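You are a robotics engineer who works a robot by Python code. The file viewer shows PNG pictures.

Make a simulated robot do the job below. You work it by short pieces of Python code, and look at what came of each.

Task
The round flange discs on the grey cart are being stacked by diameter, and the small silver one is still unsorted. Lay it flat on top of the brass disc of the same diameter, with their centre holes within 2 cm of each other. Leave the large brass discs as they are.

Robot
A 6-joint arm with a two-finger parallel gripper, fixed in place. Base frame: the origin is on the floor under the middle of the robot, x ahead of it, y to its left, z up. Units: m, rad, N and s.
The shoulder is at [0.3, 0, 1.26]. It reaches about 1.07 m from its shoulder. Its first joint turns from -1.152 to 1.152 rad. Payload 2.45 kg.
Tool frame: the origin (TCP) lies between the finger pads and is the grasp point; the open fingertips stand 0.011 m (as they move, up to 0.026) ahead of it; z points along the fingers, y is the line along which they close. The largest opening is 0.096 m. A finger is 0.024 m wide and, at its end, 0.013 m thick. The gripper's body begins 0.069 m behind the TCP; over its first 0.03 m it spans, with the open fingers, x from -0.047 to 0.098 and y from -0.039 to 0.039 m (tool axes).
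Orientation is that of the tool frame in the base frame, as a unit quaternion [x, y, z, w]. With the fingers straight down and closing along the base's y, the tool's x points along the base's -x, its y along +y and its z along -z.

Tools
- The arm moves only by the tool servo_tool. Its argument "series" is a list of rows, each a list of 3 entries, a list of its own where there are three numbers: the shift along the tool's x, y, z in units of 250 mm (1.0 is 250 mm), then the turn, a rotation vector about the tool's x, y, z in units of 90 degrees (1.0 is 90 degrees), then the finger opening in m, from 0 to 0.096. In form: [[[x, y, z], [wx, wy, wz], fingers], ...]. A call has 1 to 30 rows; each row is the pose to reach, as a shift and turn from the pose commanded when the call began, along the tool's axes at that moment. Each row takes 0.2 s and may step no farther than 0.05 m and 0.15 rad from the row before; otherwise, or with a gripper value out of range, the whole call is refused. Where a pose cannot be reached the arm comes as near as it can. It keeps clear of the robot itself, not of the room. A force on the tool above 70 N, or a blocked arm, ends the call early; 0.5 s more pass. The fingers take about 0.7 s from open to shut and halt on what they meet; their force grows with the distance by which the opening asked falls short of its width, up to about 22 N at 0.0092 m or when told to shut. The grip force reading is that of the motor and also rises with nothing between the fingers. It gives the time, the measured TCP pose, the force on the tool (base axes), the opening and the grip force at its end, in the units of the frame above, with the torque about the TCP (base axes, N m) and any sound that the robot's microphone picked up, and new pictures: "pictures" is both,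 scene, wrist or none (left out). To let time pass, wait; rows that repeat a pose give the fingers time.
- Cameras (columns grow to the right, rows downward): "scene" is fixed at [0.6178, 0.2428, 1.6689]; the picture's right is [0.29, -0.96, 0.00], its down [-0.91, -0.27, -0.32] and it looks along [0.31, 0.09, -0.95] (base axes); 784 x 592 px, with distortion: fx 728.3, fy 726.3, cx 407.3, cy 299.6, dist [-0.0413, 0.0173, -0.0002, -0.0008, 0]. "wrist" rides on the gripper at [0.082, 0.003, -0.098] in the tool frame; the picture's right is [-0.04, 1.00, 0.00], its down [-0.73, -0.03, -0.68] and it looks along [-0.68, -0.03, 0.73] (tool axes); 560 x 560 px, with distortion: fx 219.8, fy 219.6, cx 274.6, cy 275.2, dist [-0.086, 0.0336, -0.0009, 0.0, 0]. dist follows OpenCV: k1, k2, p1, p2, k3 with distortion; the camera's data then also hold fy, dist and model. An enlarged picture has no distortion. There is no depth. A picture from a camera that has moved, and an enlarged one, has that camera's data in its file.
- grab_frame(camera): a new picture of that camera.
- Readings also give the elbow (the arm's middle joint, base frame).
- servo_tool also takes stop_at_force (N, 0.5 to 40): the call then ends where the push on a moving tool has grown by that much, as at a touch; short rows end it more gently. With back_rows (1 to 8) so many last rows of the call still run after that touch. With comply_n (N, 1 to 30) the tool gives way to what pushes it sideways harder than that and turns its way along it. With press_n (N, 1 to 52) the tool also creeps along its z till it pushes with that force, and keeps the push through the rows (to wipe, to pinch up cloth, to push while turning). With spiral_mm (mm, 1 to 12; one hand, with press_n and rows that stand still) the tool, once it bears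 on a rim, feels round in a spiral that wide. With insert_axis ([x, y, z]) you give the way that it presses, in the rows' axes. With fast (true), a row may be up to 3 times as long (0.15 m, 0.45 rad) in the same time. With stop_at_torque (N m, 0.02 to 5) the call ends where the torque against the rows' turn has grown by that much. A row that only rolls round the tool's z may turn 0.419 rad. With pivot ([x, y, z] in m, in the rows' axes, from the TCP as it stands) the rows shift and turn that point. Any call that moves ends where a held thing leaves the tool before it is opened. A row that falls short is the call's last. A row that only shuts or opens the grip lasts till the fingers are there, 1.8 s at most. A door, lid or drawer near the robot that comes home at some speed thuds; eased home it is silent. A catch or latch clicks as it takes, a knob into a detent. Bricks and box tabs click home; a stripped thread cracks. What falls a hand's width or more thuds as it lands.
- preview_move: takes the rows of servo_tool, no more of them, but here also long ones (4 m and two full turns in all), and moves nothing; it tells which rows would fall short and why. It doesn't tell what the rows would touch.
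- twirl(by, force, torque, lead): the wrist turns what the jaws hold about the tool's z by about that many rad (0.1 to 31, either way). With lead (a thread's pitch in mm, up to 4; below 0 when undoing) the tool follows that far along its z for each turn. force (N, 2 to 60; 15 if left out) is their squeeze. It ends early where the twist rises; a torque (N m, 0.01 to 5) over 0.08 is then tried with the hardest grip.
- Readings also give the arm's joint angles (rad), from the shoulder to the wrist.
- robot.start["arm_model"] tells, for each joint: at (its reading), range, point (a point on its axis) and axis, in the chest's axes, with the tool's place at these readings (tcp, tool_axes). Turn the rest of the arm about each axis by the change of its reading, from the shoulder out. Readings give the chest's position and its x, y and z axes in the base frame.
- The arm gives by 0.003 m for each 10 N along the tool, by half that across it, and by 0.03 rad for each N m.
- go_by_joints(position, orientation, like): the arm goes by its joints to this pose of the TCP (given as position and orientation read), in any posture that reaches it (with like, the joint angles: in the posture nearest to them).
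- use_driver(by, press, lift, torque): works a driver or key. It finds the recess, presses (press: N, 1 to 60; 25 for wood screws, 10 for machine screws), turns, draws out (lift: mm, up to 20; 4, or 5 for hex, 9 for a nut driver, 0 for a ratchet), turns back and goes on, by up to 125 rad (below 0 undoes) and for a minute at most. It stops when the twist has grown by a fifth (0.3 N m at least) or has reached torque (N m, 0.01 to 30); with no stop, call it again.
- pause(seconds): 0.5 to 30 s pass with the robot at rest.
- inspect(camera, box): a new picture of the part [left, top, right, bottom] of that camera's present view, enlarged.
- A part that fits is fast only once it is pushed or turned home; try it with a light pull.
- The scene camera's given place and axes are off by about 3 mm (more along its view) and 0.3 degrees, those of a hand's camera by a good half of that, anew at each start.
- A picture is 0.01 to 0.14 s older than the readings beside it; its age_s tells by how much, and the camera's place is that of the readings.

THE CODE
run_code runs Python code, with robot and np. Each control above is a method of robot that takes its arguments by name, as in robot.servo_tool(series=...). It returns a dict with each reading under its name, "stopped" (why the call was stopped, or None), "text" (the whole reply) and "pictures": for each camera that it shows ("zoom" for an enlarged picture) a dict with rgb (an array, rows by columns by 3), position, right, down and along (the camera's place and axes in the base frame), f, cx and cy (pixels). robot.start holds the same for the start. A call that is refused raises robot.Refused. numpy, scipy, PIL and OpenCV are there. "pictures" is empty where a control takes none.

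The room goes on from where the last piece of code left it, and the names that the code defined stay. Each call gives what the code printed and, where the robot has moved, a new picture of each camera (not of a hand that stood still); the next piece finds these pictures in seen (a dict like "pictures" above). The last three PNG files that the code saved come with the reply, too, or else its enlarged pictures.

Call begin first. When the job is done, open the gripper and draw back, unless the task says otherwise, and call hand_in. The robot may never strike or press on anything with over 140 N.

Request:
begin()

```text
The code runs in /workdir/runs/start0.
clock: 0.0
position: [1.024, 0.0009, 0.8836]
orientation: [0.0, 1.0, 0.0, -0.001]
force: [-0.2, -0.6, 1.0]
moment: [0.0, 0.0, -0.01]
opening: 0.0959
grip_force: 0.1
joint angles: [0.0, 0.796, 0.0, 1.213, 0.0, -2.007, 0.0]
elbow: [0.6463, -0.0005, 0.9816]
chest position: [0.3026, -0.0005, 1.2587]
chest axes: [[1.0, 0.0, -0.0021], [0.0, 1.0, -0.0001], [0.0021, 0.0001, 1.0]]
at 0 s; pictures: scene, wrist
```

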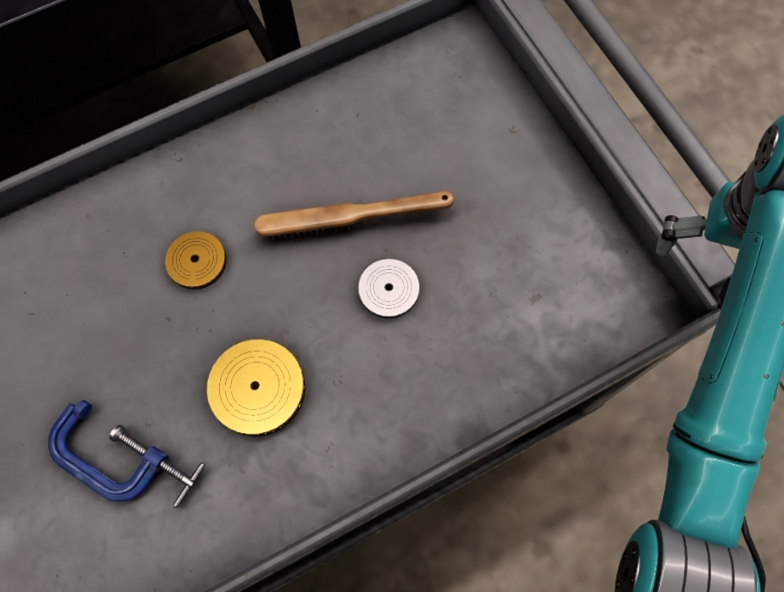

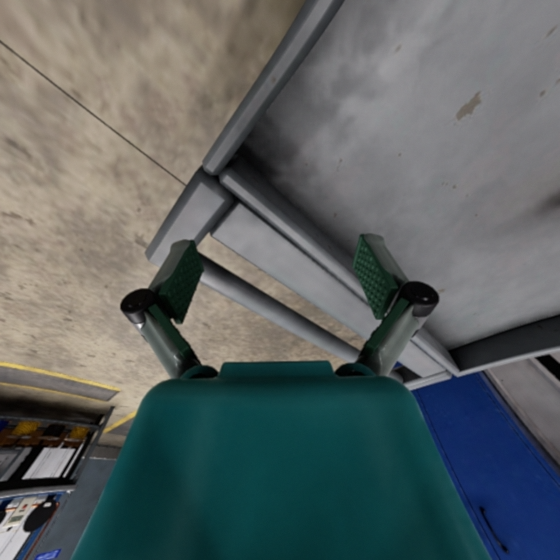

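```python
import pprint
for k,v in robot.start.items():
    if k!='pictures': print(k, v)
for c,p in robot.start['pictures'].items():
    print(c, {k:v for k,v in p.items() if k!='rgb'})
from PIL import Image
z1=robot.inspect(camera='scene', box=[340,240,440,340])
z2=robot.inspect(camera='scene', box=[145,210,245,310])
z3=robot.inspect(camera='scene', box=[190,320,320,450])
print({k:v for k,v in z1['pictures']['zoom'].items() if k!='rgb'}, z1['pictures']['zoom']['rgb'].shape)
```

```text
stopped None
text clock: 0.0
position: [1.024, 0.0009, 0.8836]
orientation: [0.0, 1.0, 0.0, -0.001]
force: [-0.2, -0.6, 1.0]
moment: [0.0, 0.0, -0.01]
opening: 0.0959
grip_force: 0.1
joint angles: [0.0, 0.796, 0.0, 1.213, 0.0, -2.007, 0.0]
elbow: [0.6463, -0.0005, 0.9816]
chest position: [0.3026, -0.0005, 1.2587]
chest axes: [[1.0, 0.0, -0.0021], [0.0, 1.0, -0.0001], [0.0021, 0.0001, 1.0]]
clock 0.0
position [1.024, 0.0009, 0.8836]
orientation [0.0, 1.0, 0.0, -0.001]
force [-0.2, -0.6, 1.0]
moment [0.0, 0.0, -0.01]
opening 0.0959
grip_force 0.1
joint angles [0.0, 0.796, 0.0, 1.213, 0.0, -2.007, 0.0]
elbow [0.6463, -0.0005, 0.9816]
chest position [0.3026, -0.0005, 1.2587]
chest axes [[1.0, 0.0, -0.0021], [0.0, 1.0, -0.0001], [0.0021, 0.0001, 1.0]]
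arm_model {'at': [0.00017, 0.79535, 0.0, 1.21265, -0.00017, -2.00695, 0.0], 'range': [[-1.11701, 1.11701], [-1.46608, 2.16421], [0.0, 0.0], [0.03491, 2.56563], [-2.86234, 2.86234], [-2.00713, 2.00713], [-3.00197, 3.00197]], 'point': [[-0.0028, -0.0002, 0.101], [-0.0026, -0.0001, 0.001], [0.093, -0.0001, -0.0923], [0.3447, -0.0001, -0.2806], [0.4765, -0.0002, -0.264], [0.7194, -0.0002, -0.1499], [0.7197, -0.0002, -0.2199]], 'axis': [[0.0021, 0.0001, -1.0], [-0.0001, -1.0, -0.0001], [0.0, 0.0, 0.0], [-0.0001, -1.0, -0.0001], [0.9051, -0.0001, 0.4253], [-0.0001, -1.0, 0.0], [0.0031, 0.0, -1.0]], 'slides': [False, False, False, False, False, False, False], 'tcp': [0.7201, -0.0002, -0.3715], 'tool_axes': [[-1.0, 0.0001, -0.0031], [0.0001, 1.0, 0.0], [0.0031, 0.0, -1.0]]}
scene {'position': array([0.6178, 0.2428, 1.6689]), 'right': array([ 0.2863, -0.9581,  0.    ]), 'down': array([-0.9067, -0.271 , -0.3233]), 'along': array([ 0.3097,  0.0926, -0.9463]), 'f': 728.3, 'cx': 407.3, 'cy': 299.6, 'fy': 726.3, 'dist': array([-0.0413,  0.0173, -0.0002, -0.0008,  0.    ]), 'model': 'radial', 'age_s': 0.052}
wrist {'position': array([0.9424, 0.003 , 0.9828]), 'right': array([ 4.130e-02,  9.992e-01, -5.000e-04]), 'down': array([ 0.7344, -0.03  ,  0.678 ]), 'along': array([ 0.6775, -0.0284, -0.735 ]), 'f': 219.8, 'cx': 274.6, 'cy': 275.2, 'fy': 219.6, 'dist': array([-0.086 ,  0.0336, -0.0009,  0.    ,  0.    ]), 'model': 'radial', 'age_s': 0.039}
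{'position': array([0.6178, 0.2428, 1.6689]), 'right': array([ 0.2863, -0.9581,  0.    ]), 'down': array([-0.9067, -0.271 , -0.3233]), 'along': array([ 0.3097,  0.0926, -0.9463]), 'f': 4291.0, 'cx': 493.8, 'cy': 352.1, 'age_s': 0.052} (591, 784, 3)
at 0 s; pictures: 002_zoom.png, 003_zoom.png, 004_zoom.png
```

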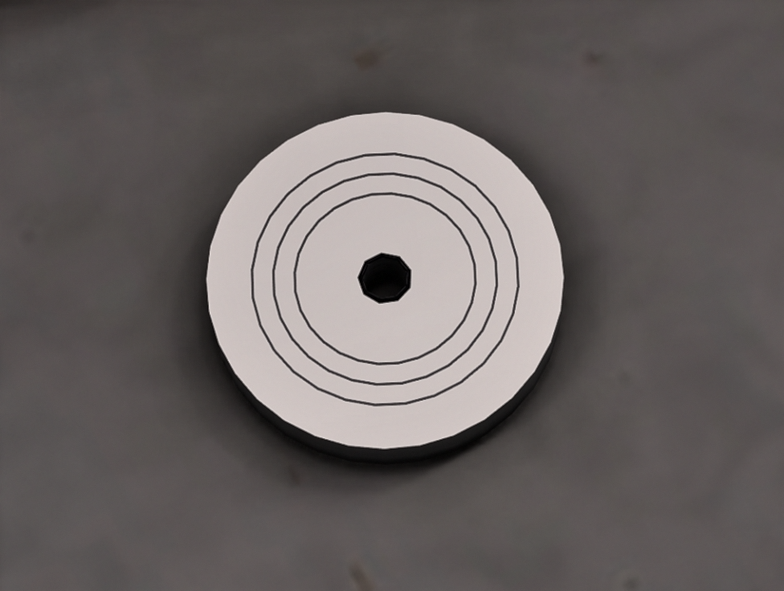

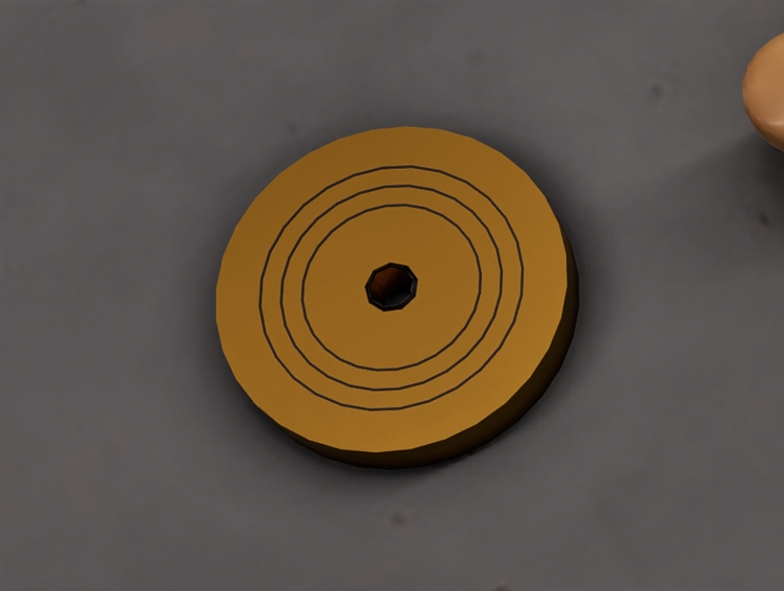

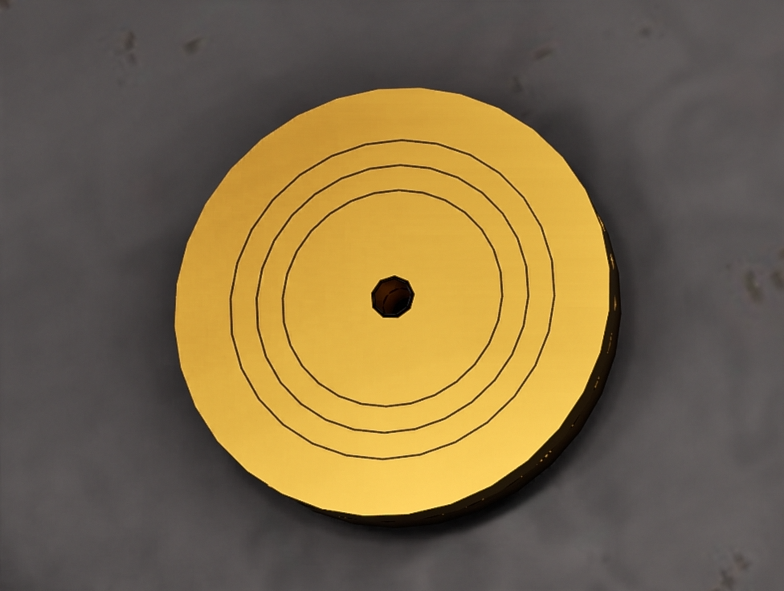

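```python
import cv2
from scipy.spatial.transform import Rotation as Rot
def ray(p,u,v):
    K=np.array([[p['f'],0,p['cx']],[0,p.get('fy',p['f']),p['cy']],[0,0,1.]])
    d=np.array(p.get('dist',np.zeros(5)),float)
    n=cv2.undistortPointsIter(np.array([[[u,v]]],float),K,d,None,None,(3,100,1e-10))[0,0]
    r=n[0]*np.array(p['right'])+n[1]*np.array(p['down'])+np.array(p['along'])
    return np.array(p['position'],float), r/np.linalg.norm(r)
def onz(p,u,v,z):
    o,r=ray(p,u,v); return o+r*(z-o[2])/r[2]
def tri(rays):
    A=np.zeros((3,3));b=np.zeros(3)
    for o,r in rays:
        M=np.eye(3)-np.outer(r,r);A+=M;b+=M@o
    x=np.linalg.solve(A,b)
    return x,[np.linalg.norm(np.cross(x-o,r)) for o,r in rays]
def proj(p,X):
    X=np.atleast_2d(X)-p['position']
    c=np.stack([X@p['right'],X@p['down'],X@p['along']],1)
    K=np.array([[p['f'],0,p['cx']],[0,p.get('fy',p['f']),p['cy']],[0,0,1.]])
    return cv2.projectPoints(c,np.zeros(3),np.zeros(3),K,np.array(p.get('dist',np.zeros(5)),float))[0][:,0]
S=robot.start['pictures']['scene'];W=robot.start['pictures']['wrist']
x,e=tri([ray(S,535,298),ray(W,469,105)]);print(x,e)
print(tri([ray(S,718,310),ray(W,215,176)]))
for z in [x[2]+0.012]:
    for n,(u,v) in dict(silver=(389,287),brass=(195,258.5),big=(255,385.5)).items():
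        print(n,onz(S,u,v,z))
    Z=z1['pictures']['zoom']
    print(np.linalg.norm(onz(Z,207,278,z)-onz(Z,564,278,z)))
    Z=z2['pictures']['zoom']
    print(np.linalg.norm(onz(Z,216,300,z)-onz(Z,567,275,z)))
```

```text
[0.96556285 0.16936597 0.75369688] [np.float64(0.0025534719664420925), np.float64(0.0025534719664418396)]
(array([ 0.99115473, -0.04268284,  0.82449938]), [np.float64(0.0017820727282410838), np.float64(0.0017820727282412958)])
silver [0.92335344 0.35933753 0.76569688]
brass [0.88785737 0.62049575 0.76569688]
big [0.74829109 0.48240317 0.76569688]
0.07987658161162123
0.07960453432871675
at 0 s; pictures: none, as the robot has not moved
```

```python
R0=np.array([[-1,0,0],[0,1,0],[0,0,-1.]])
def ori(yaw,tilt):
    # tilt>0: fingers point outward (away from robot)
    return Rot.from_euler('z',yaw).as_matrix()@Rot.from_euler('y',-tilt).as_matrix()@R0
cmd={'p':np.array(robot.start['position'],float),'R':Rot.from_quat(robot.start['orientation']).as_matrix(),'g':0.096}
def row(p,R,g):
    return [list(map(float,cmd['R'].T@(p-cmd['p'])/0.25)), list(map(float,Rot.from_matrix(cmd['R'].T@R).as_rotvec()/(np.pi/2))), float(g)]
sil=np.array([0.9234,0.3593]);bra=np.array([0.8879,0.6205])
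def yawof(p): return np.arctan2(p[1],p[0]-0.3)
print(ori(0,0.4)[:,2])
for t in [0,10,14,17,20,25,30]:
    for z in [0.785,0.83]:
        r=robot.preview_move(series=[row(np.r_[bra,z],ori(yawof(bra),np.radians(t)),0.096)])
        print(t,z,r['text'])
```

```text
[ 0.38941834  0.         -0.92106099]
0 0.785 would fall short: row 1 (row 1: the arm is stretched; short by 0.083 m and 0.105 rad; no clear posture reaches the last pose from here)
0 0.83 would fall short: row 1 (row 1: joint 5 at its end (1 is at the shoulder); short by 0.563 m and 0.716 rad; no clear posture reaches the last pose from here; it does with the tool turned by [0.384, -0.367, 0.0] rad about the base axes)
10 0.785 would fall short: row 1 (row 1: the arm is stretched; short by 0.016 m and 0.017 rad; no clear posture reaches the last pose from here; it does with the tool turned by [0.384, -0.367, 0.0] rad about the base axes)
10 0.83 every row is in reach
14 0.785 every row is in reach
14 0.83 every row is in reach
17 0.785 every row is in reach
17 0.83 every row is in reach
20 0.785 every row is in reach
20 0.83 every row is in reach
25 0.785 every row is in reach
25 0.83 every row is in reach
30 0.785 every row is in reach
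30 0.83 every row is in reach
at 0 s; pictures: scene, wrist
```

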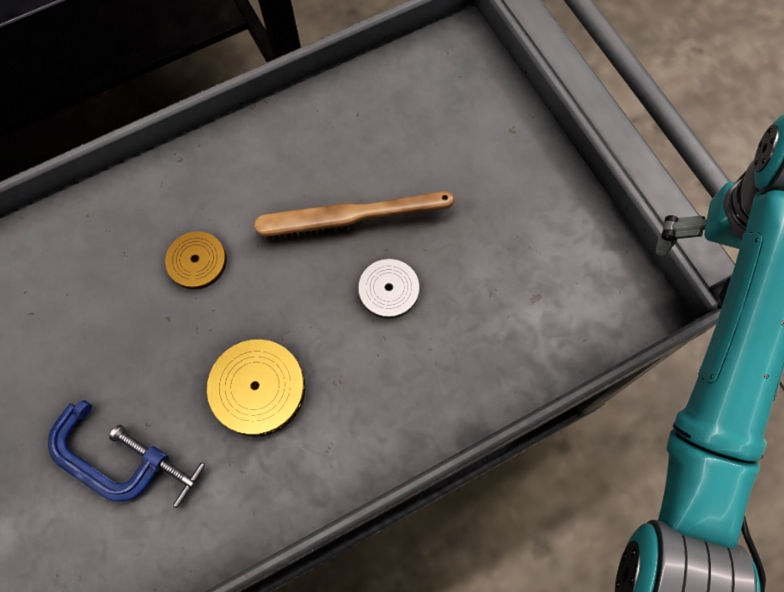

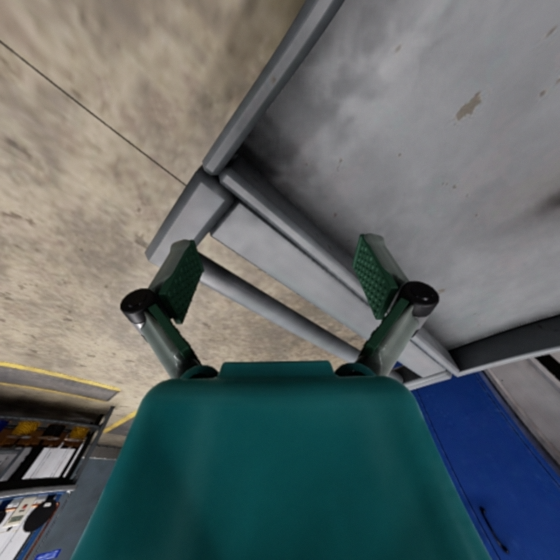

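```python
def path(p,R,g=None,step=0.03,astep=0.08,n=None):
    g=cmd['g'] if g is None else g
    p=np.array(p,float)
    rv=Rot.from_matrix(cmd['R'].T@R).as_rotvec()
    if n is None: n=int(max(1,np.ceil(np.linalg.norm(p-cmd['p'])/step),np.ceil(np.linalg.norm(rv)/astep)))
    return [row(cmd['p']+(p-cmd['p'])*i/n, cmd['R']@Rot.from_rotvec(rv*i/n).as_matrix(), g) for i in range(1,n+1)]
def show(r):
    R=Rot.from_quat(r['orientation']).as_matrix()
    print('stop',r['stopped'],'p',r['position'],'z',R[:,2].round(3),'y',R[:,1].round(3),'F',r['force'],'M',r['moment'],'open',r['opening'],'gf',r['grip_force'],'q',r['joint angles'],'elbow',r['elbow'])
def goto(p,R=None,g=None,step=0.03,astep=0.08,n=None,**kw):
    R=cmd['R'] if R is None else R
    rows=path(p,R,g,step,astep,n)
    pv=robot.preview_move(series=rows)
    if 'every row is in reach' not in pv['text']:
        print('PREVIEW',pv['text']); return None
    r=robot.servo_tool(series=rows,**kw)
    if g is not None: cmd['g']=g
    if r['stopped'] is None:
        cmd['p']=np.array(p,float);cmd['R']=R
    else:
        cmd['p']=np.array(r['position'],float);cmd['R']=Rot.from_quat(r['orientation']).as_matrix()
        print(r['text'])
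    show(r);return r
T=np.radians(16)
r=goto([1.0,0.05,0.90],ori(0.07,T))
r=goto(np.r_[sil,0.86],ori(yawof(sil),T))
```

```text
stop None p [0.9997, 0.0495, 0.8999] z [ 0.279  0.018 -0.96 ] y [-0.068  0.998 -0.002] F [0.1, -0.1, 0.3] M [-0.02, -0.02, 0.02] open 0.0959 gf 0.1 q [-0.07, 0.618, 0.0, 1.569, -0.002, -1.902, 0.0] elbow [0.5933, 0.0191, 0.9209]
stop None p [0.9224, 0.3588, 0.8612] z [ 0.241  0.135 -0.961] y [-0.494  0.869 -0.001] F [-1.1, 0.4, 0.7] M [0.04, 0.02, 0.02] open 0.0959 gf 0.0 q [-0.524, 0.616, 0.0, 1.463, -0.003, -1.796, 0.003] elbow [0.5526, 0.1432, 0.9197]
at 5 s; pictures: scene, wrist
```

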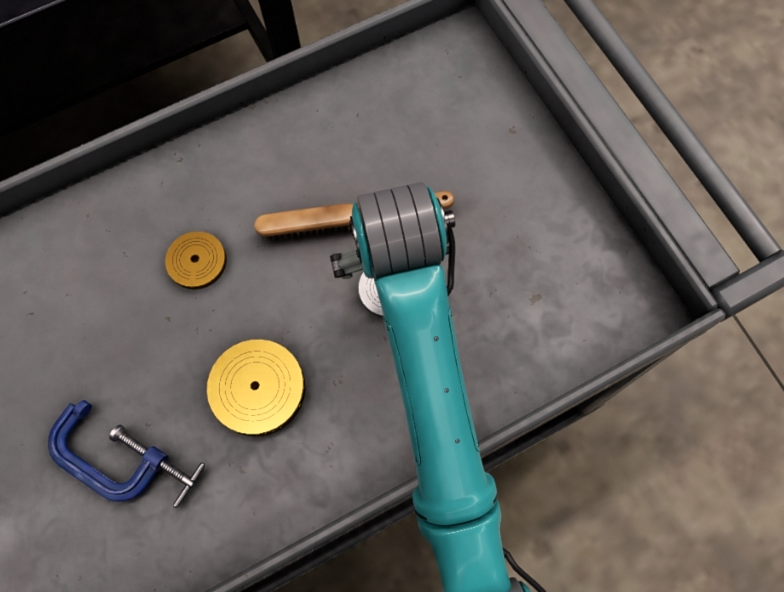

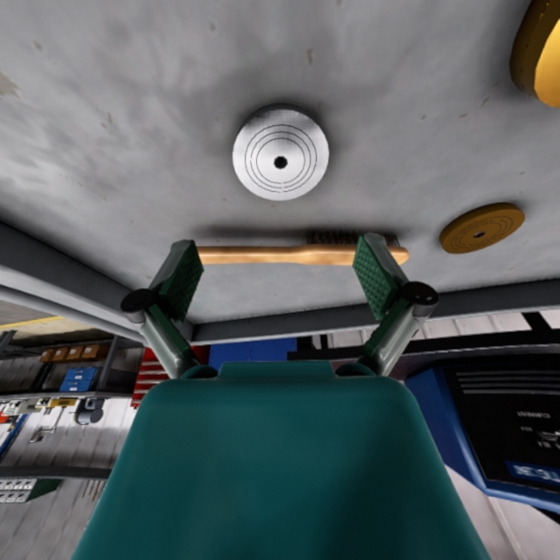

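```python
W1=seen['wrist']
print({k:v for k,v in W1.items() if k!='rgb'})
print(tri([ray(S,389,287),ray(W1,280.5,162.5)]))
print(tri([ray(S,195,258.5),ray(W1,480,235)]))
a1=robot.inspect(camera='wrist', box=[220,90,340,210])['pictures']['zoom']
a2=robot.inspect(camera='wrist', box=[425,175,545,295])['pictures']['zoom']
a3=robot.inspect(camera='wrist', box=[110,200,450,400])['pictures']['zoom']
for a in (a1,a2,a3): print({k:v for k,v in a.items() if k!='rgb'},a['rgb'].shape)
```

```text
{'position': array([0.8289, 0.3094, 0.9325]), 'right': array([-0.4605,  0.8876,  0.0103]), 'down': array([0.4647, 0.2312, 0.8548]), 'along': array([ 0.7563,  0.3985, -0.5189]), 'f': 219.8, 'cx': 274.6, 'cy': 275.2, 'fy': 219.6, 'dist': array([-0.086 ,  0.0336, -0.0009,  0.    ,  0.    ]), 'model': 'radial', 'age_s': 0.019}
(array([0.92537748, 0.36356459, 0.75167398]), [np.float64(0.003593916822857956), np.float64(0.0035939168228577953)])
(array([0.88579353, 0.62157046, 0.76238491]), [np.float64(0.002926360564877466), np.float64(0.002926360564877273)])
{'position': array([0.8289, 0.3094, 0.9325]), 'right': array([-0.4605,  0.8876,  0.0103]), 'down': array([0.4647, 0.2312, 0.8548]), 'along': array([ 0.7563,  0.3985, -0.5189]), 'f': 955.3, 'cx': 255.1, 'cy': 845.5, 'age_s': 0.019} (560, 560, 3)
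{'position': array([0.8289, 0.3094, 0.9325]), 'right': array([-0.4605,  0.8876,  0.0103]), 'down': array([0.4647, 0.2312, 0.8548]), 'along': array([ 0.7563,  0.3985, -0.5189]), 'f': 957.3, 'cx': -679.3, 'cy': 464.1, 'age_s': 0.019} (560, 560, 3)
{'position': array([0.8289, 0.3094, 0.9325]), 'right': array([-0.4605,  0.8876,  0.0103]), 'down': array([0.4647, 0.2312, 0.8548]), 'along': array([ 0.7563,  0.3985, -0.5189]), 'f': 342.4, 'cx': 270.8, 'cy': 238.2, 'age_s': 0.019} (560, 560, 3)
at 5 s; pictures: 025_zoom.png, 026_zoom.png, 027_zoom.png
```

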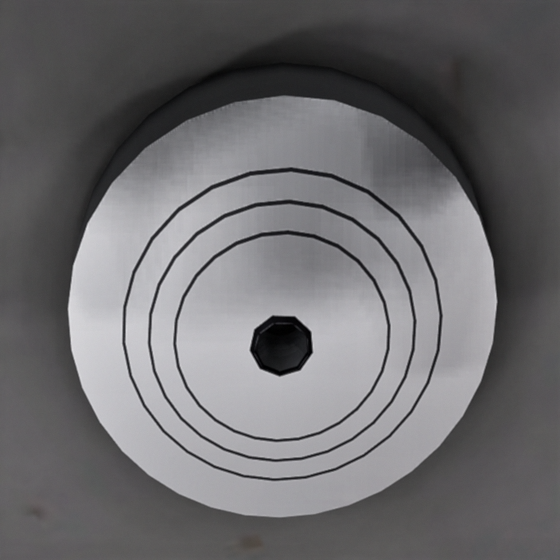

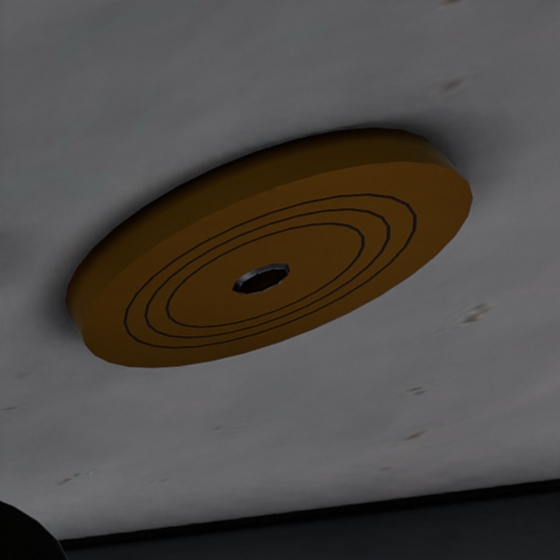

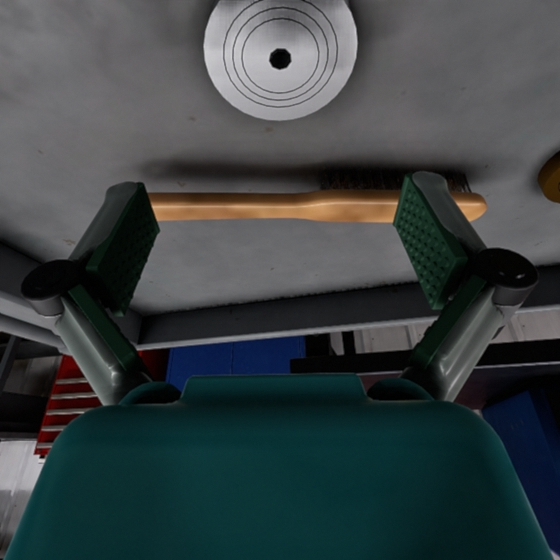

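```python
ys=yawof(sil); er=np.array([np.cos(ys),np.sin(ys),0]); et=np.array([-np.sin(ys),np.cos(ys),0])
def zoom_at(P,X,half=60,cam='wrist'):
    u,v=proj(P,X)[0]
    return robot.inspect(camera=cam,box=[int(u-half),int(v-half),int(u+half),int(v+half)])['pictures']['zoom']
r=goto(np.r_[sil,0.83]-0.08*er,ori(ys,T),pictures='wrist'); W2=r['pictures']['wrist']
b1=zoom_at(W2,np.r_[sil,0.76])
r=goto(np.r_[sil,0.81],ori(ys,T),pictures='wrist'); W3=r['pictures']['wrist']
b2=zoom_at(W3,np.r_[sil,0.76],80)
for a in (b1,b2): print({k:v for k,v in a.items() if k!='rgb'},a['rgb'].shape)
```

```text
stop None p [0.8542, 0.3188, 0.8305] z [ 0.239  0.141 -0.961] y [-0.496  0.868  0.004] F [0.4, -0.7, 0.8] M [0.01, -0.02, 0.0] open 0.0959 gf 0.1 q [-0.522, 0.419, 0.0, 1.714, 0.002, -1.85, 0.003] elbow [0.4877, 0.1096, 0.8694]
stop None p [0.9224, 0.3564, 0.8108] z [ 0.236  0.138 -0.962] y [-0.494  0.869  0.004] F [0.1, -0.1, -0.3] M [0.0, -0.02, 0.04] open 0.0959 gf 0.1 q [-0.52, 0.574, 0.0, 1.403, 0.002, -1.7, 0.002] elbow [0.5398, 0.1386, 0.9083]
{'position': array([0.7603, 0.2691, 0.9021]), 'right': array([-0.4636,  0.886 ,  0.0138]), 'down': array([0.4637, 0.2293, 0.8558]), 'along': array([ 0.755 ,  0.4032, -0.5171]), 'f': 1008.0, 'cx': 273.3, 'cy': 393.6, 'age_s': 0.037} (560, 560, 3)
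{'position': array([0.8301, 0.306 , 0.884 ]), 'right': array([-0.4635,  0.886 ,  0.0137]), 'down': array([0.4687, 0.232 , 0.8524]), 'along': array([ 0.752 ,  0.4016, -0.5228]), 'f': 738.3, 'cx': 271.3, 'cy': 522.7, 'age_s': 0.037} (560, 560, 3)
at 7 s; pictures: scene, wrist, 030_zoom.png, 033_zoom.png
```

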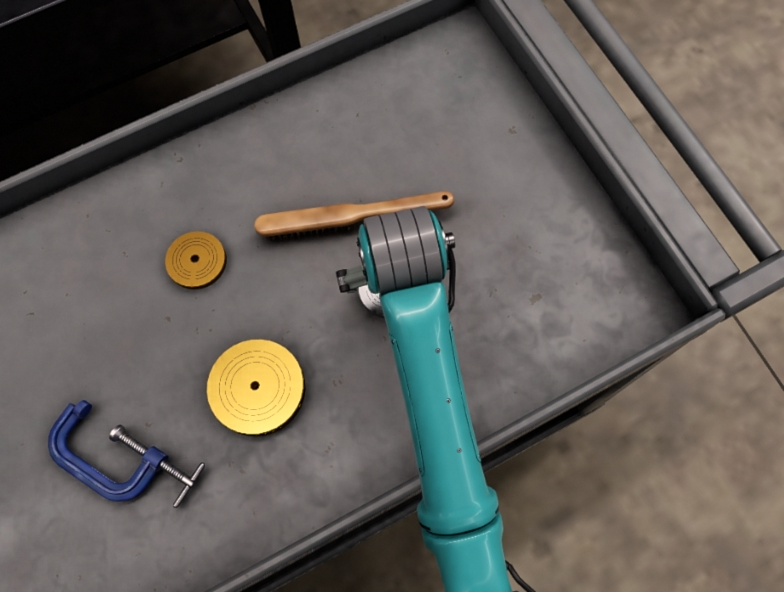

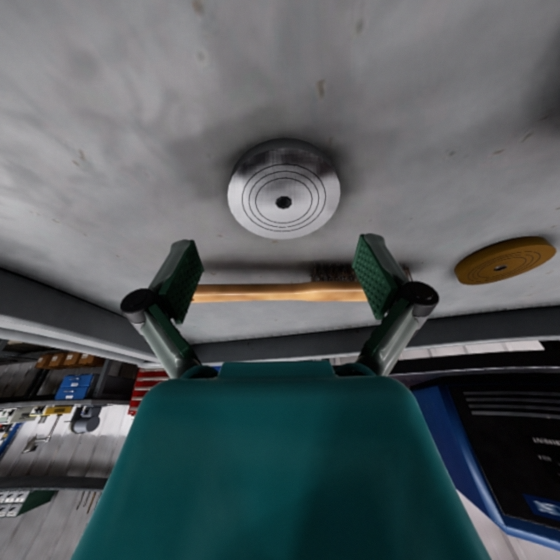

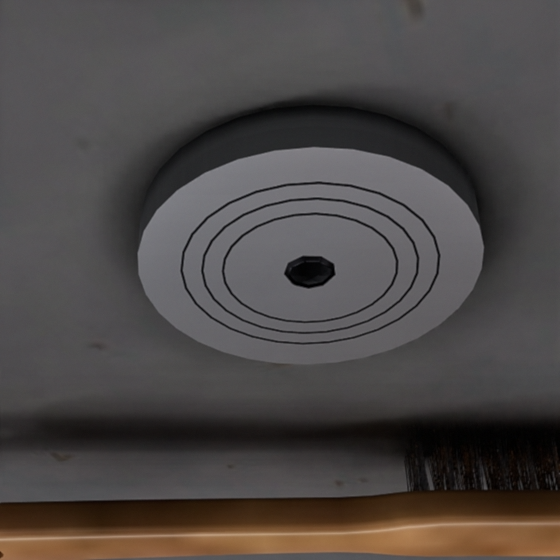

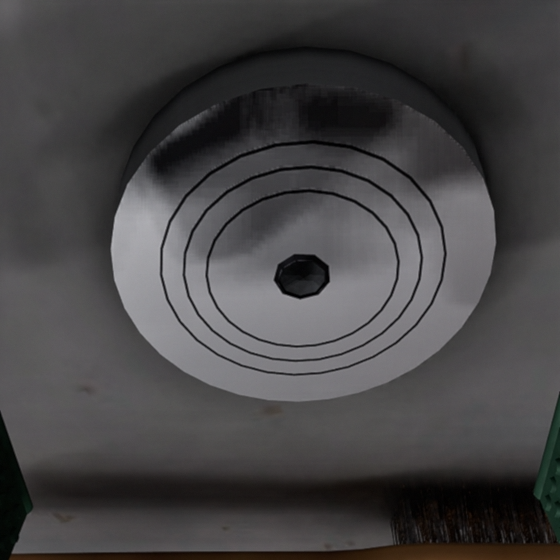

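```python
X,e=tri([ray(a1,281.5,345),ray(b1,310,271),ray(b2,302,275.5)]);print(X,e)
zt=X[2]
def circ(P,pts,z):
    Q=np.array([onz(P,u,v,z)[:2] for u,v in pts])
    A=np.c_[2*Q,np.ones(len(Q))];s=np.linalg.lstsq(A,(Q**2).sum(1),rcond=None)[0]
    return s[:2],2*np.sqrt(s[2]+s[0]**2+s[1]**2)
print(circ(a1,[(68,310),(497,302),(285,96),(280,517)],zt))
print(circ(b1,[(138,260),(484,255),(314,147),(308,364)],zt))
print(circ(b2,[(111,248),(496,240),(305,84),(298,401)],zt))
print(circ(z1['pictures']['zoom'],[(207,278),(564,278),(385,112),(385,449)],zt))
for P,top,bot in [(a1,(285,96),(286,64)),(b1,(314,147),(315,105)),(b2,(305,84),(306,47))]:
    A=onz(P,*top,zt);o,rr=ray(P,*bot)
    t=np.linalg.norm(A[:2]-o[:2])/np.linalg.norm(rr[:2]);print('bottom z',(o+t*rr)[2])
print('brass',tri([ray(a2,261,279),ray(W3,501,268),ray(z2['pictures']['zoom'],391,287)]), onz(z2['pictures']['zoom'],391,287,zt), onz(a2,261,279,zt))
print('silver scene',onz(z1['pictures']['zoom'],385,278,zt))
# fingertip corners in tool frame, assuming |y|=0.048
Rw=Rot.from_quat(robot.start['orientation']).as_matrix();pw=np.array(robot.start['position'])
for n,(u,v),y in [('L near tip',(193,240),-.048),('L far tip',(204,269),-.048),('R near tip',(360,234),.048),('R far tip',(352,265),.048),('L base far',(181,323),-.048),('R base far',(378,320),.048)]:
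    o,rr=ray(W,u,v);o=Rw.T@(o-pw);rr=Rw.T@rr
    print(n,(o+rr*(y-o[1])/rr[1]).round(4))
```

```text
[0.92009184 0.36382734 0.75688621] [np.float64(0.0005343341486759998), np.float64(0.0006916940180038254), np.float64(0.001223091508406126)]
(array([0.91993692, 0.36440519]), np.float64(0.08014745953193976))
(array([0.91982631, 0.36460316]), np.float64(0.0794813510928455))
(array([0.92096418, 0.36300865]), np.float64(0.08014233564904202))
(array([0.92617342, 0.36054   ]), np.float64(0.08079078804517333))
bottom z 0.74552585467383
bottom z 0.7451646405369926
bottom z 0.7450301012832568
brass (array([0.88568144, 0.62315397, 0.75979675]), [np.float64(0.0019377984557543797), np.float64(0.0018930086471895008), np.float64(0.003688633640101312)]) [0.89039276 0.62454962 0.75688621] [0.88468596 0.62871423 0.75688621]
silver scene [0.92619244 0.36066338 0.75688621]
L near tip [ 0.0135 -0.048   0.0068]
L far tip [-0.0102 -0.048   0.0083]
R near tip [0.0131 0.048  0.0076]
R far tip [-0.0103  0.048   0.0079]
L base far [-0.0062 -0.048  -0.0368]
R base far [-0.0059  0.048  -0.0381]
at 7 s; pictures: none, as the robot has not moved
```

```python
sil=np.array([0.9207,0.3636]); ys=yawof(sil); er=np.array([np.cos(ys),np.sin(ys),0]); et=np.array([-np.sin(ys),np.cos(ys),0])
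Rs=ori(ys,T)
r=goto(np.r_[sil,0.805]-0.065*er,Rs,g=0.079)
r=goto(np.r_[sil,0.778]-0.065*er,Rs,step=0.01)
r=goto(np.r_[sil,0.757]-0.065*er,Rs,step=0.0015,stop_at_force=3,pictures='wrist')
touch=r
```

```text
stop None p [0.8636, 0.328, 0.8062] z [ 0.241  0.141 -0.96 ] y [-0.505  0.863  0.   ] F [0.2, 0.0, -0.8] M [-0.04, 0.0, 0.0] open 0.0788 gf 0.1 q [-0.529, 0.424, 0.0, 1.635, 0.0, -1.775, 0.0] elbow [0.4926, 0.1094, 0.8708]
stop None p [0.8633, 0.3297, 0.7778] z [ 0.237  0.14  -0.961] y [-0.505  0.863  0.001] F [-0.2, -0.1, 1.0] M [0.03, -0.04, 0.01] open 0.0788 gf 0.0 q [-0.531, 0.405, 0.0, 1.59, 0.0, -1.714, 0.002] elbow [0.4834, 0.1081, 0.8709]
clock: 11.4
position: [0.8639, 0.3306, 0.7649]
orientation: [-0.259, 0.956, 0.037, 0.135]
force: [0.9, 0.4, 1.1]
moment: [-0.02, 0.02, 0.04]
opening: 0.0793
grip_force: 1.2
joint angles: [-0.531, 0.398, 0.0, 1.571, 0.0, -1.686, 0.002]
elbow: [0.4804, 0.1037, 0.864]
joints allow a turn about the tool's z of: [2.967, -2.967]
chest position: [0.3019, 0.0006, 1.2591]
chest axes: [[1.0, 0.0, -0.0018], [0.0, 1.0, -0.0005], [0.0018, 0.0005, 1.0]]
stopped in row 12: the force on the tool changed by as much as was asked; the commanded pose now lies on the row's line, as far along as the tool got
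stop stopped in row 12: the force on the tool changed by as much as was asked; the commanded pose now lies on the row's line, as far along as the tool got p [0.8639, 0.3306, 0.7649] z [ 0.239  0.141 -0.961] y [-0.505  0.863  0.001] F [0.9, 0.4, 1.1] M [-0.02, 0.02, 0.04] open 0.0793 gf 1.2 q [-0.531, 0.398, 0.0, 1.571, 0.0, -1.686, 0.002] elbow [0.4804, 0.1037, 0.864]
at 11 s; pictures: scene, wrist
```

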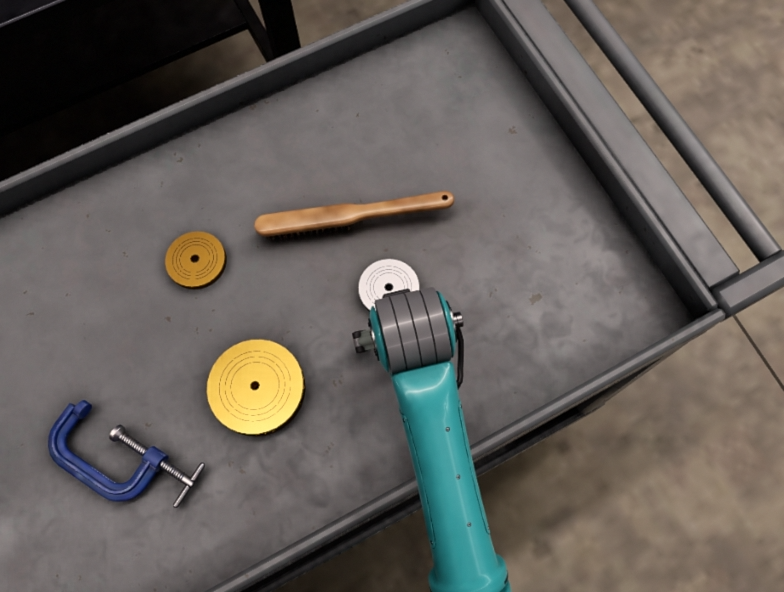

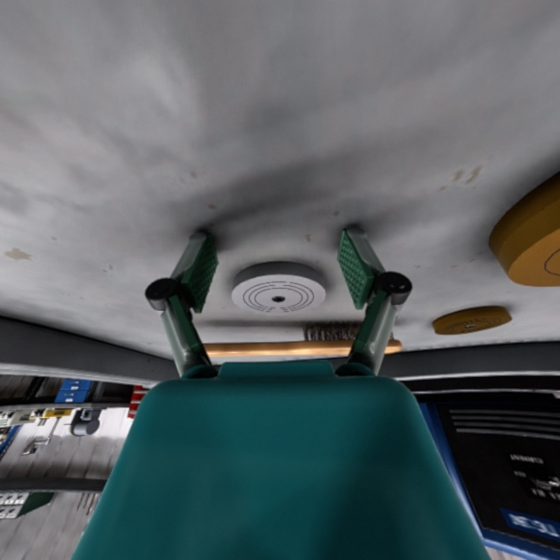

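```python
r=goto(np.r_[sil,0.795]-0.065*er,Rs,step=0.015)
r=goto(np.r_[sil,0.795],Rs,g=0.096,step=0.015)
r=goto(np.r_[sil,0.780],Rs,step=0.005,pictures='wrist')
W4=r['pictures']['wrist']
c1=zoom_at(W4,np.r_[sil,zt],120)
print(proj(c1,np.r_[sil,zt]))
```

```text
stop None p [0.864, 0.3307, 0.7952] z [ 0.238  0.142 -0.961] y [-0.505  0.863  0.003] F [-0.3, 0.5, -0.6] M [0.02, 0.01, 0.01] open 0.0784 gf 0.0 q [-0.529, 0.419, 0.0, 1.616, 0.0, -1.752, 0.0] elbow [0.4905, 0.1096, 0.8712]
stop None p [0.921, 0.3637, 0.7974] z [ 0.237  0.14  -0.961] y [-0.505  0.863  0.001] F [0.4, 0.6, 1.0] M [0.01, 0.04, 0.03] open 0.0959 gf 0.1 q [-0.529, 0.569, 0.0, 1.372, 0.0, -1.662, 0.002] elbow [0.5374, 0.1387, 0.906]
stop None p [0.9218, 0.3627, 0.781] z [ 0.239  0.141 -0.961] y [-0.505  0.863  0.001] F [0.5, -1.0, 0.3] M [0.0, 0.02, -0.02] open 0.0959 gf 0.1 q [-0.531, 0.559, 0.0, 1.353, 0.0, -1.628, 0.002] elbow [0.532, 0.136, 0.9036]
[[281.11802792 286.70508581]]
at 15 s; pictures: scene, wrist, 048_zoom.png
```

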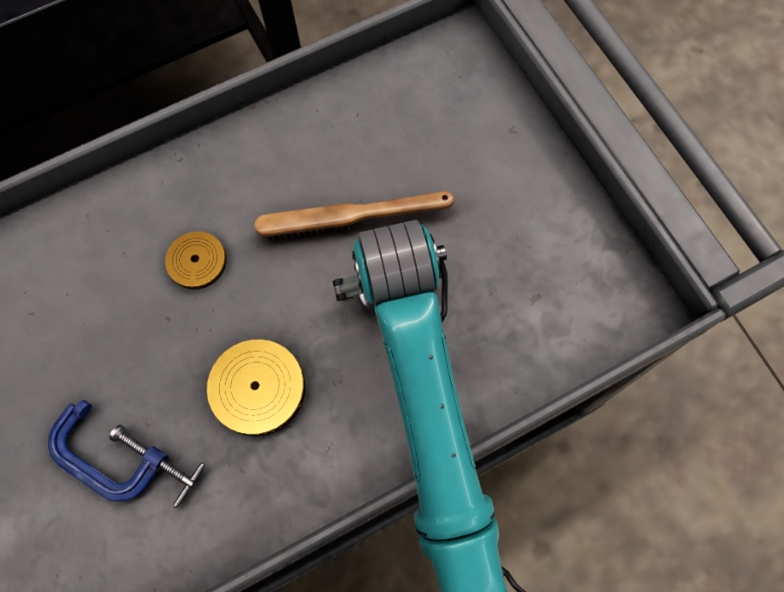

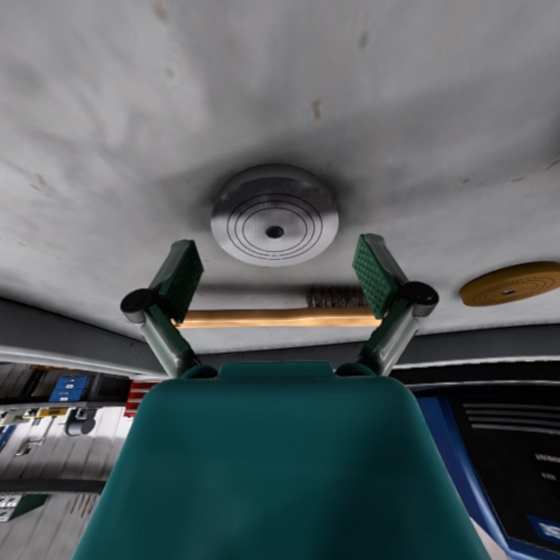

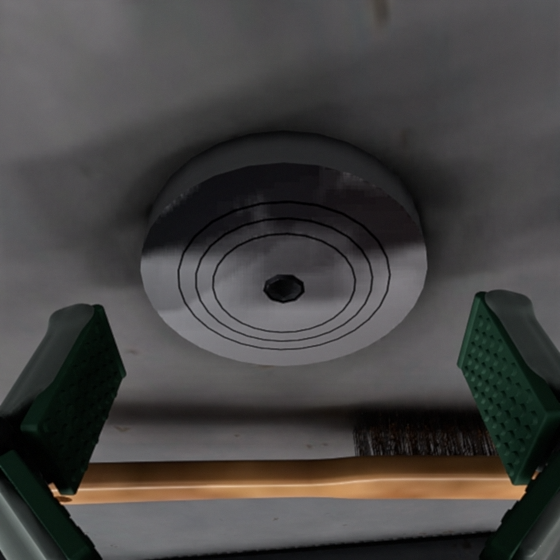

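```python
print(circ(c1,[(141,268),(427,262),(284,163),(283,365)],zt), onz(c1,284,288,zt))
r=goto(np.r_[sil,0.7662],Rs,step=0.003,stop_at_force=5,pictures='wrist')
W5=r['pictures']['wrist']
c2=zoom_at(W5,np.r_[sil,zt],120)
print(proj(c2,np.r_[sil,zt]))
```

```text
(array([0.9209244 , 0.36473374]), np.float64(0.07980270023497663)) [0.92077753 0.36458665 0.75688621]
stop None p [0.9209, 0.3637, 0.7666] z [ 0.239  0.141 -0.961] y [-0.505  0.863  0.001] F [0.2, -0.1, 0.5] M [0.01, -0.01, 0.01] open 0.0959 gf 0.0 q [-0.531, 0.548, 0.0, 1.328, 0.0, -1.597, 0.002] elbow [0.5325, 0.1322, 0.9017]
[[282.07251638 285.32701816]]
at 16 s; pictures: scene, wrist, 052_zoom.png
```

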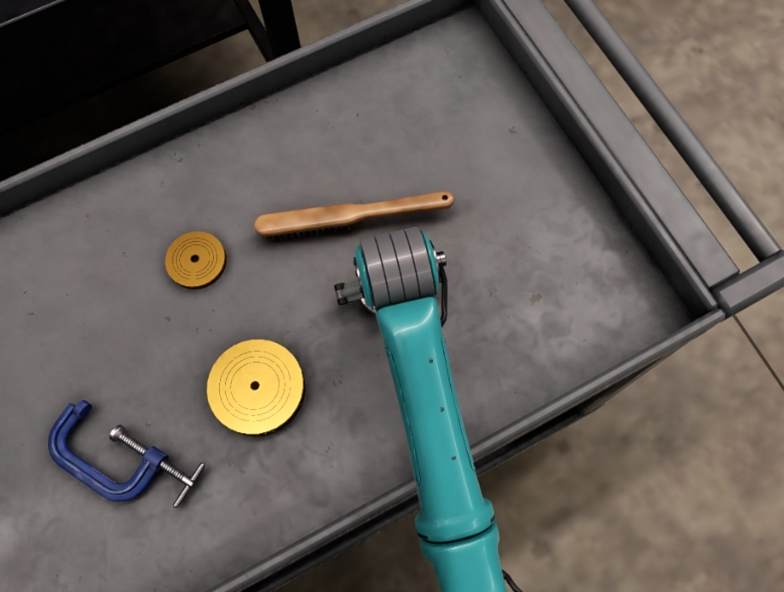

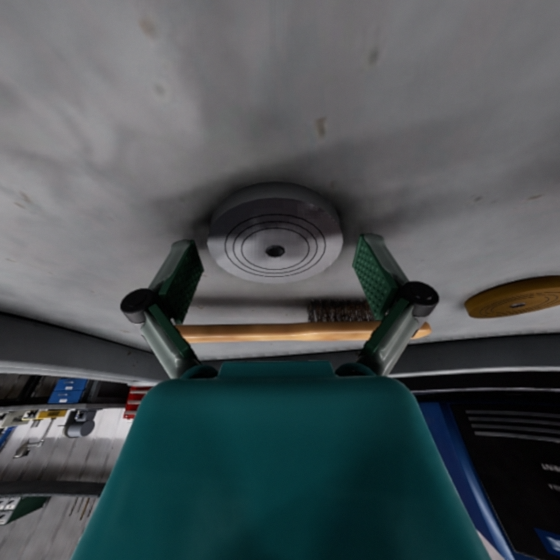

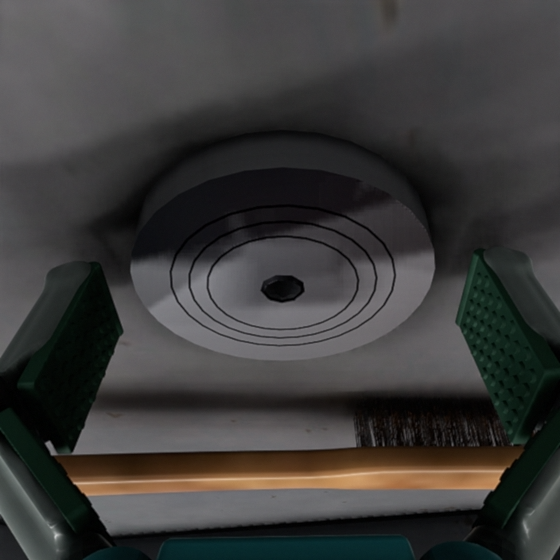

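```python
rows=[row(cmd['p'],cmd['R'],g) for g in (0.088,0.082,0.076,0.065,0.065)]
r=robot.servo_tool(series=rows);show(r)
r=robot.servo_tool(series=[row(cmd['p'],cmd['R'],0.0)]*2,pictures='wrist');cmd['g']=0.0;show(r)
grasp=r
d1=zoom_at(r['pictures']['wrist'],np.r_[sil,zt],120)
if 0.074<r['opening']<0.083:
    r=goto(np.r_[sil,0.781],Rs,step=0.003,pictures='wrist')
    r2=robot.pause(seconds=1);show(r2)
    d2=zoom_at(r['pictures']['wrist'],np.r_[sil,zt+0.015],120)
```

```text
stop None p [0.9208, 0.3628, 0.7653] z [ 0.235  0.142 -0.962] y [-0.505  0.863  0.004] F [1.3, -0.6, 0.7] M [0.07, 0.02, -0.02] open 0.0773 gf 21.2 q [-0.529, 0.552, 0.0, 1.326, 0.003, -1.597, 0.0] elbow [0.5296, 0.1351, 0.8981]
stop None p [0.9208, 0.3628, 0.7653] z [ 0.235  0.142 -0.962] y [-0.505  0.863  0.004] F [0.9, -0.2, 1.6] M [0.08, 0.05, 0.02] open 0.0773 gf 21.2 q [-0.529, 0.552, 0.0, 1.326, 0.003, -1.597, 0.002] elbow [0.5296, 0.1351, 0.8981]
stop None p [0.9195, 0.363, 0.7797] z [ 0.235  0.14  -0.962] y [-0.507  0.862  0.002] F [-0.1, -0.6, -1.4] M [-0.03, 0.0, -0.01] open 0.0773 gf 21.1 q [-0.531, 0.557, 0.0, 1.354, 0.0, -1.63, 0.002] elbow [0.5336, 0.1388, 0.9037]
stop None p [0.9195, 0.363, 0.7794] z [ 0.235  0.14  -0.962] y [-0.507  0.862  0.002] F [-0.4, 0.7, -1.6] M [0.03, -0.02, -0.03] open 0.0773 gf 21.3 q [-0.531, 0.557, 0.0, 1.353, 0.0, -1.63, 0.002] elbow [0.5336, 0.1388, 0.9037]
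at 22 s; pictures: scene, wrist, 056_zoom.png, 060_zoom.png
```

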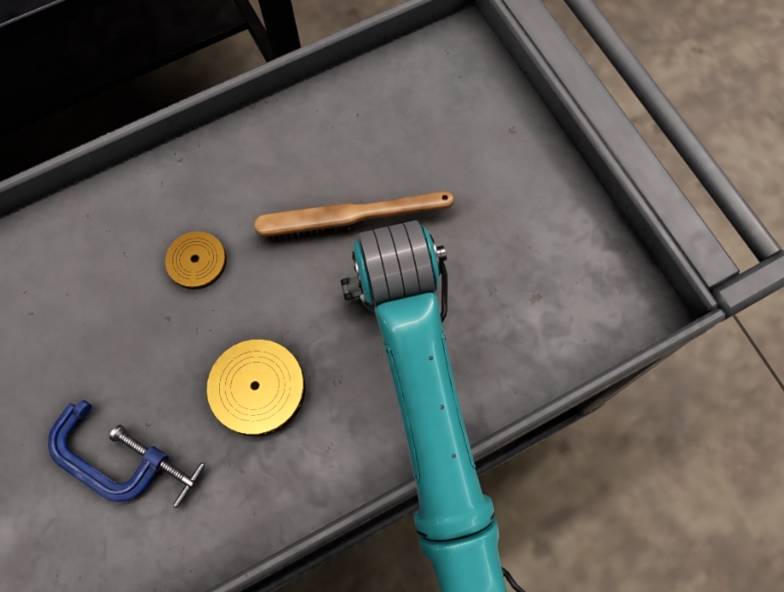

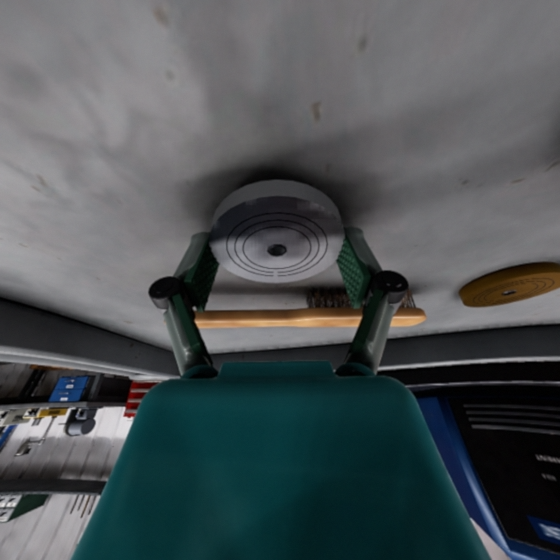

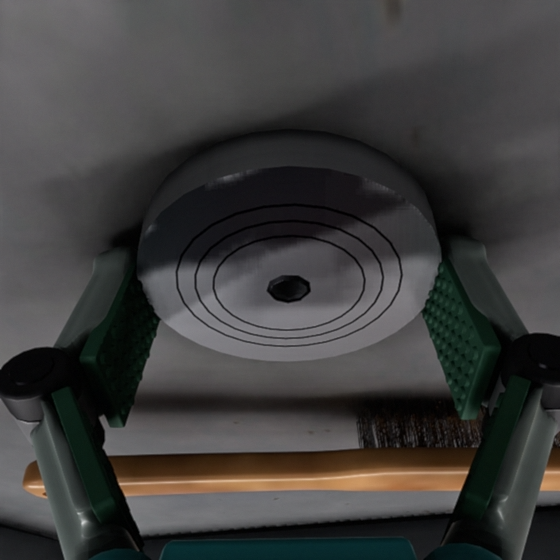

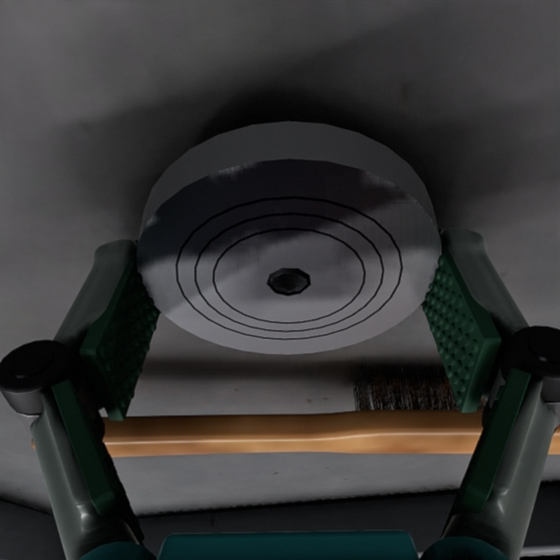

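```python
bra=np.array([0.8855,0.6265]); yb=yawof(bra); Rb=ori(yb,T)
erb=np.array([np.cos(yb),np.sin(yb),0]); etb=np.array([-np.sin(yb),np.cos(yb),0])
r=goto(np.r_[sil,0.86],Rs,step=0.012)
r=goto(np.r_[bra,0.87],Rb,step=0.014,pictures='wrist')
W6=r['pictures']['wrist']
e1=zoom_at(W6,np.r_[bra,zt],60)
print(proj(e1,np.r_[bra,zt]))
```

```text
stop None p [0.9194, 0.3629, 0.8599] z [ 0.235  0.14  -0.962] y [-0.507  0.862  0.002] F [0.6, 0.3, -2.2] M [0.01, 0.0, 0.03] open 0.0773 gf 21.5 q [-0.531, 0.613, 0.0, 1.466, 0.0, -1.799, 0.002] elbow [0.5509, 0.1467, 0.9192]
stop None p [0.8847, 0.6257, 0.8699] z [ 0.188  0.196 -0.963] y [-0.728  0.685 -0.003] F [1.3, 1.6, -2.3] M [0.03, -0.01, -0.04] open 0.0773 gf 21.2 q [-0.82, 1.009, 0.0, 0.738, -0.003, -1.471, 0.003] elbow [0.5732, 0.2921, 1.0577]
[[280.15373147 289.23499078]]
at 28 s; pictures: scene, wrist, 066_zoom.png
```

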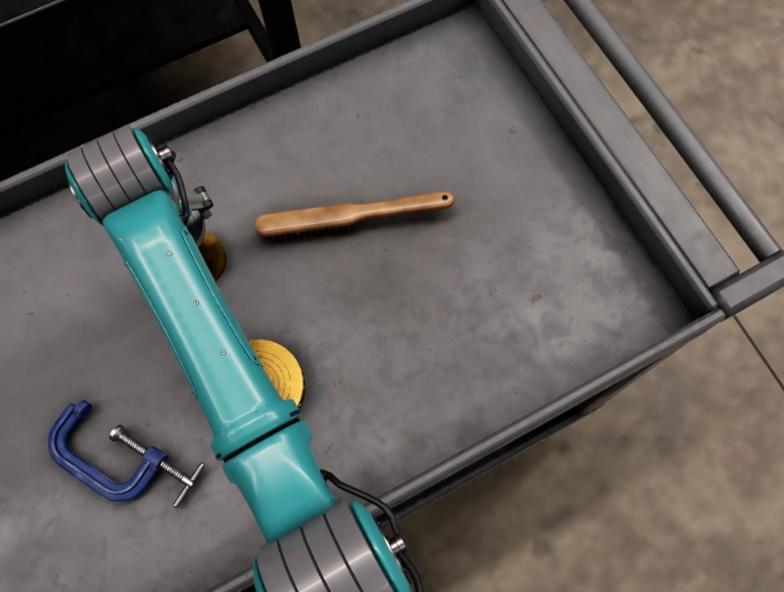

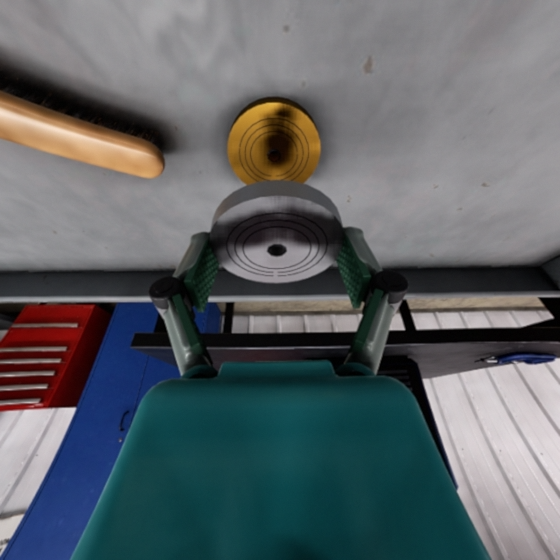

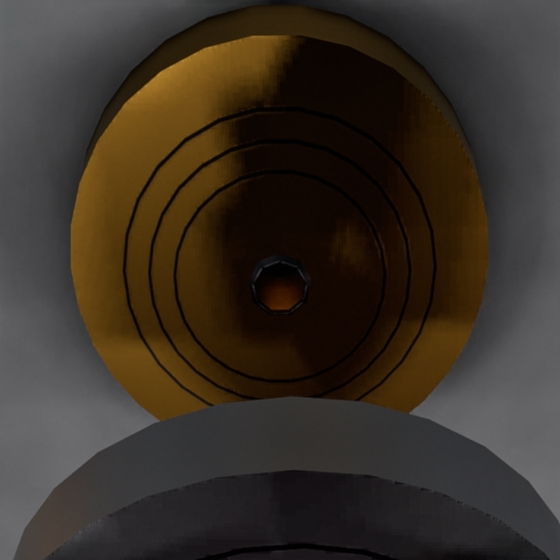

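```python
cb=onz(e1,280.5,286,zt);print(cb,circ(e1,[(70,255),(488,250),(283,35),(160,417),(411,412)],zt))
print(tri([ray(e1,280.5,286),ray(a2,261,279)]))
# offset of held disc from TCP, in the tool frame
Rg=Rot.from_quat(grasp['orientation']).as_matrix()
off=Rg.T@(onz(d1,289,288.5,zt)-np.array(grasp['position']));print('off',off, Rb@off)
tgt=cb[:2]-(Rb@off)[:2];print(tgt)
r=goto(np.r_[tgt,0.80],Rb,step=0.01)
r=goto(np.r_[tgt,0.787],Rb,step=0.004,pictures='wrist')
f1=zoom_at(r['pictures']['wrist'],np.r_[bra,zt+0.01],110)
```

```text
[0.88500027 0.62609994 0.75688621] (array([0.8847467 , 0.62589799]), np.float64(0.0799060501041943))
(array([0.8841669 , 0.62532588, 0.7587825 ]), [np.float64(7.980323916994909e-05), np.float64(7.980323916986792e-05)])
off [0.00061229 0.00278518 0.008585  ] [-0.00082102  0.00320056 -0.0084212 ]
[0.88582129 0.62289937]
stop None p [0.8846, 0.6203, 0.8006] z [ 0.188  0.196 -0.963] y [-0.728  0.685 -0.003] F [0.9, 0.3, -1.5] M [-0.01, 0.02, 0.01] open 0.0773 gf 21.1 q [-0.817, 1.002, 0.0, 0.576, -0.002, -1.302, 0.0] elbow [0.5698, 0.2895, 1.056]
stop None p [0.8869, 0.6223, 0.7867] z [ 0.188  0.196 -0.963] y [-0.728  0.685 -0.003] F [0.1, -0.6, -0.5] M [0.02, -0.01, -0.02] open 0.0773 gf 21.2 q [-0.817, 1.014, 0.0, 0.517, -0.002, -1.255, 0.0] elbow [0.5742, 0.292, 1.061]
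at 31 s; pictures: scene, wrist, 072_zoom.png
```

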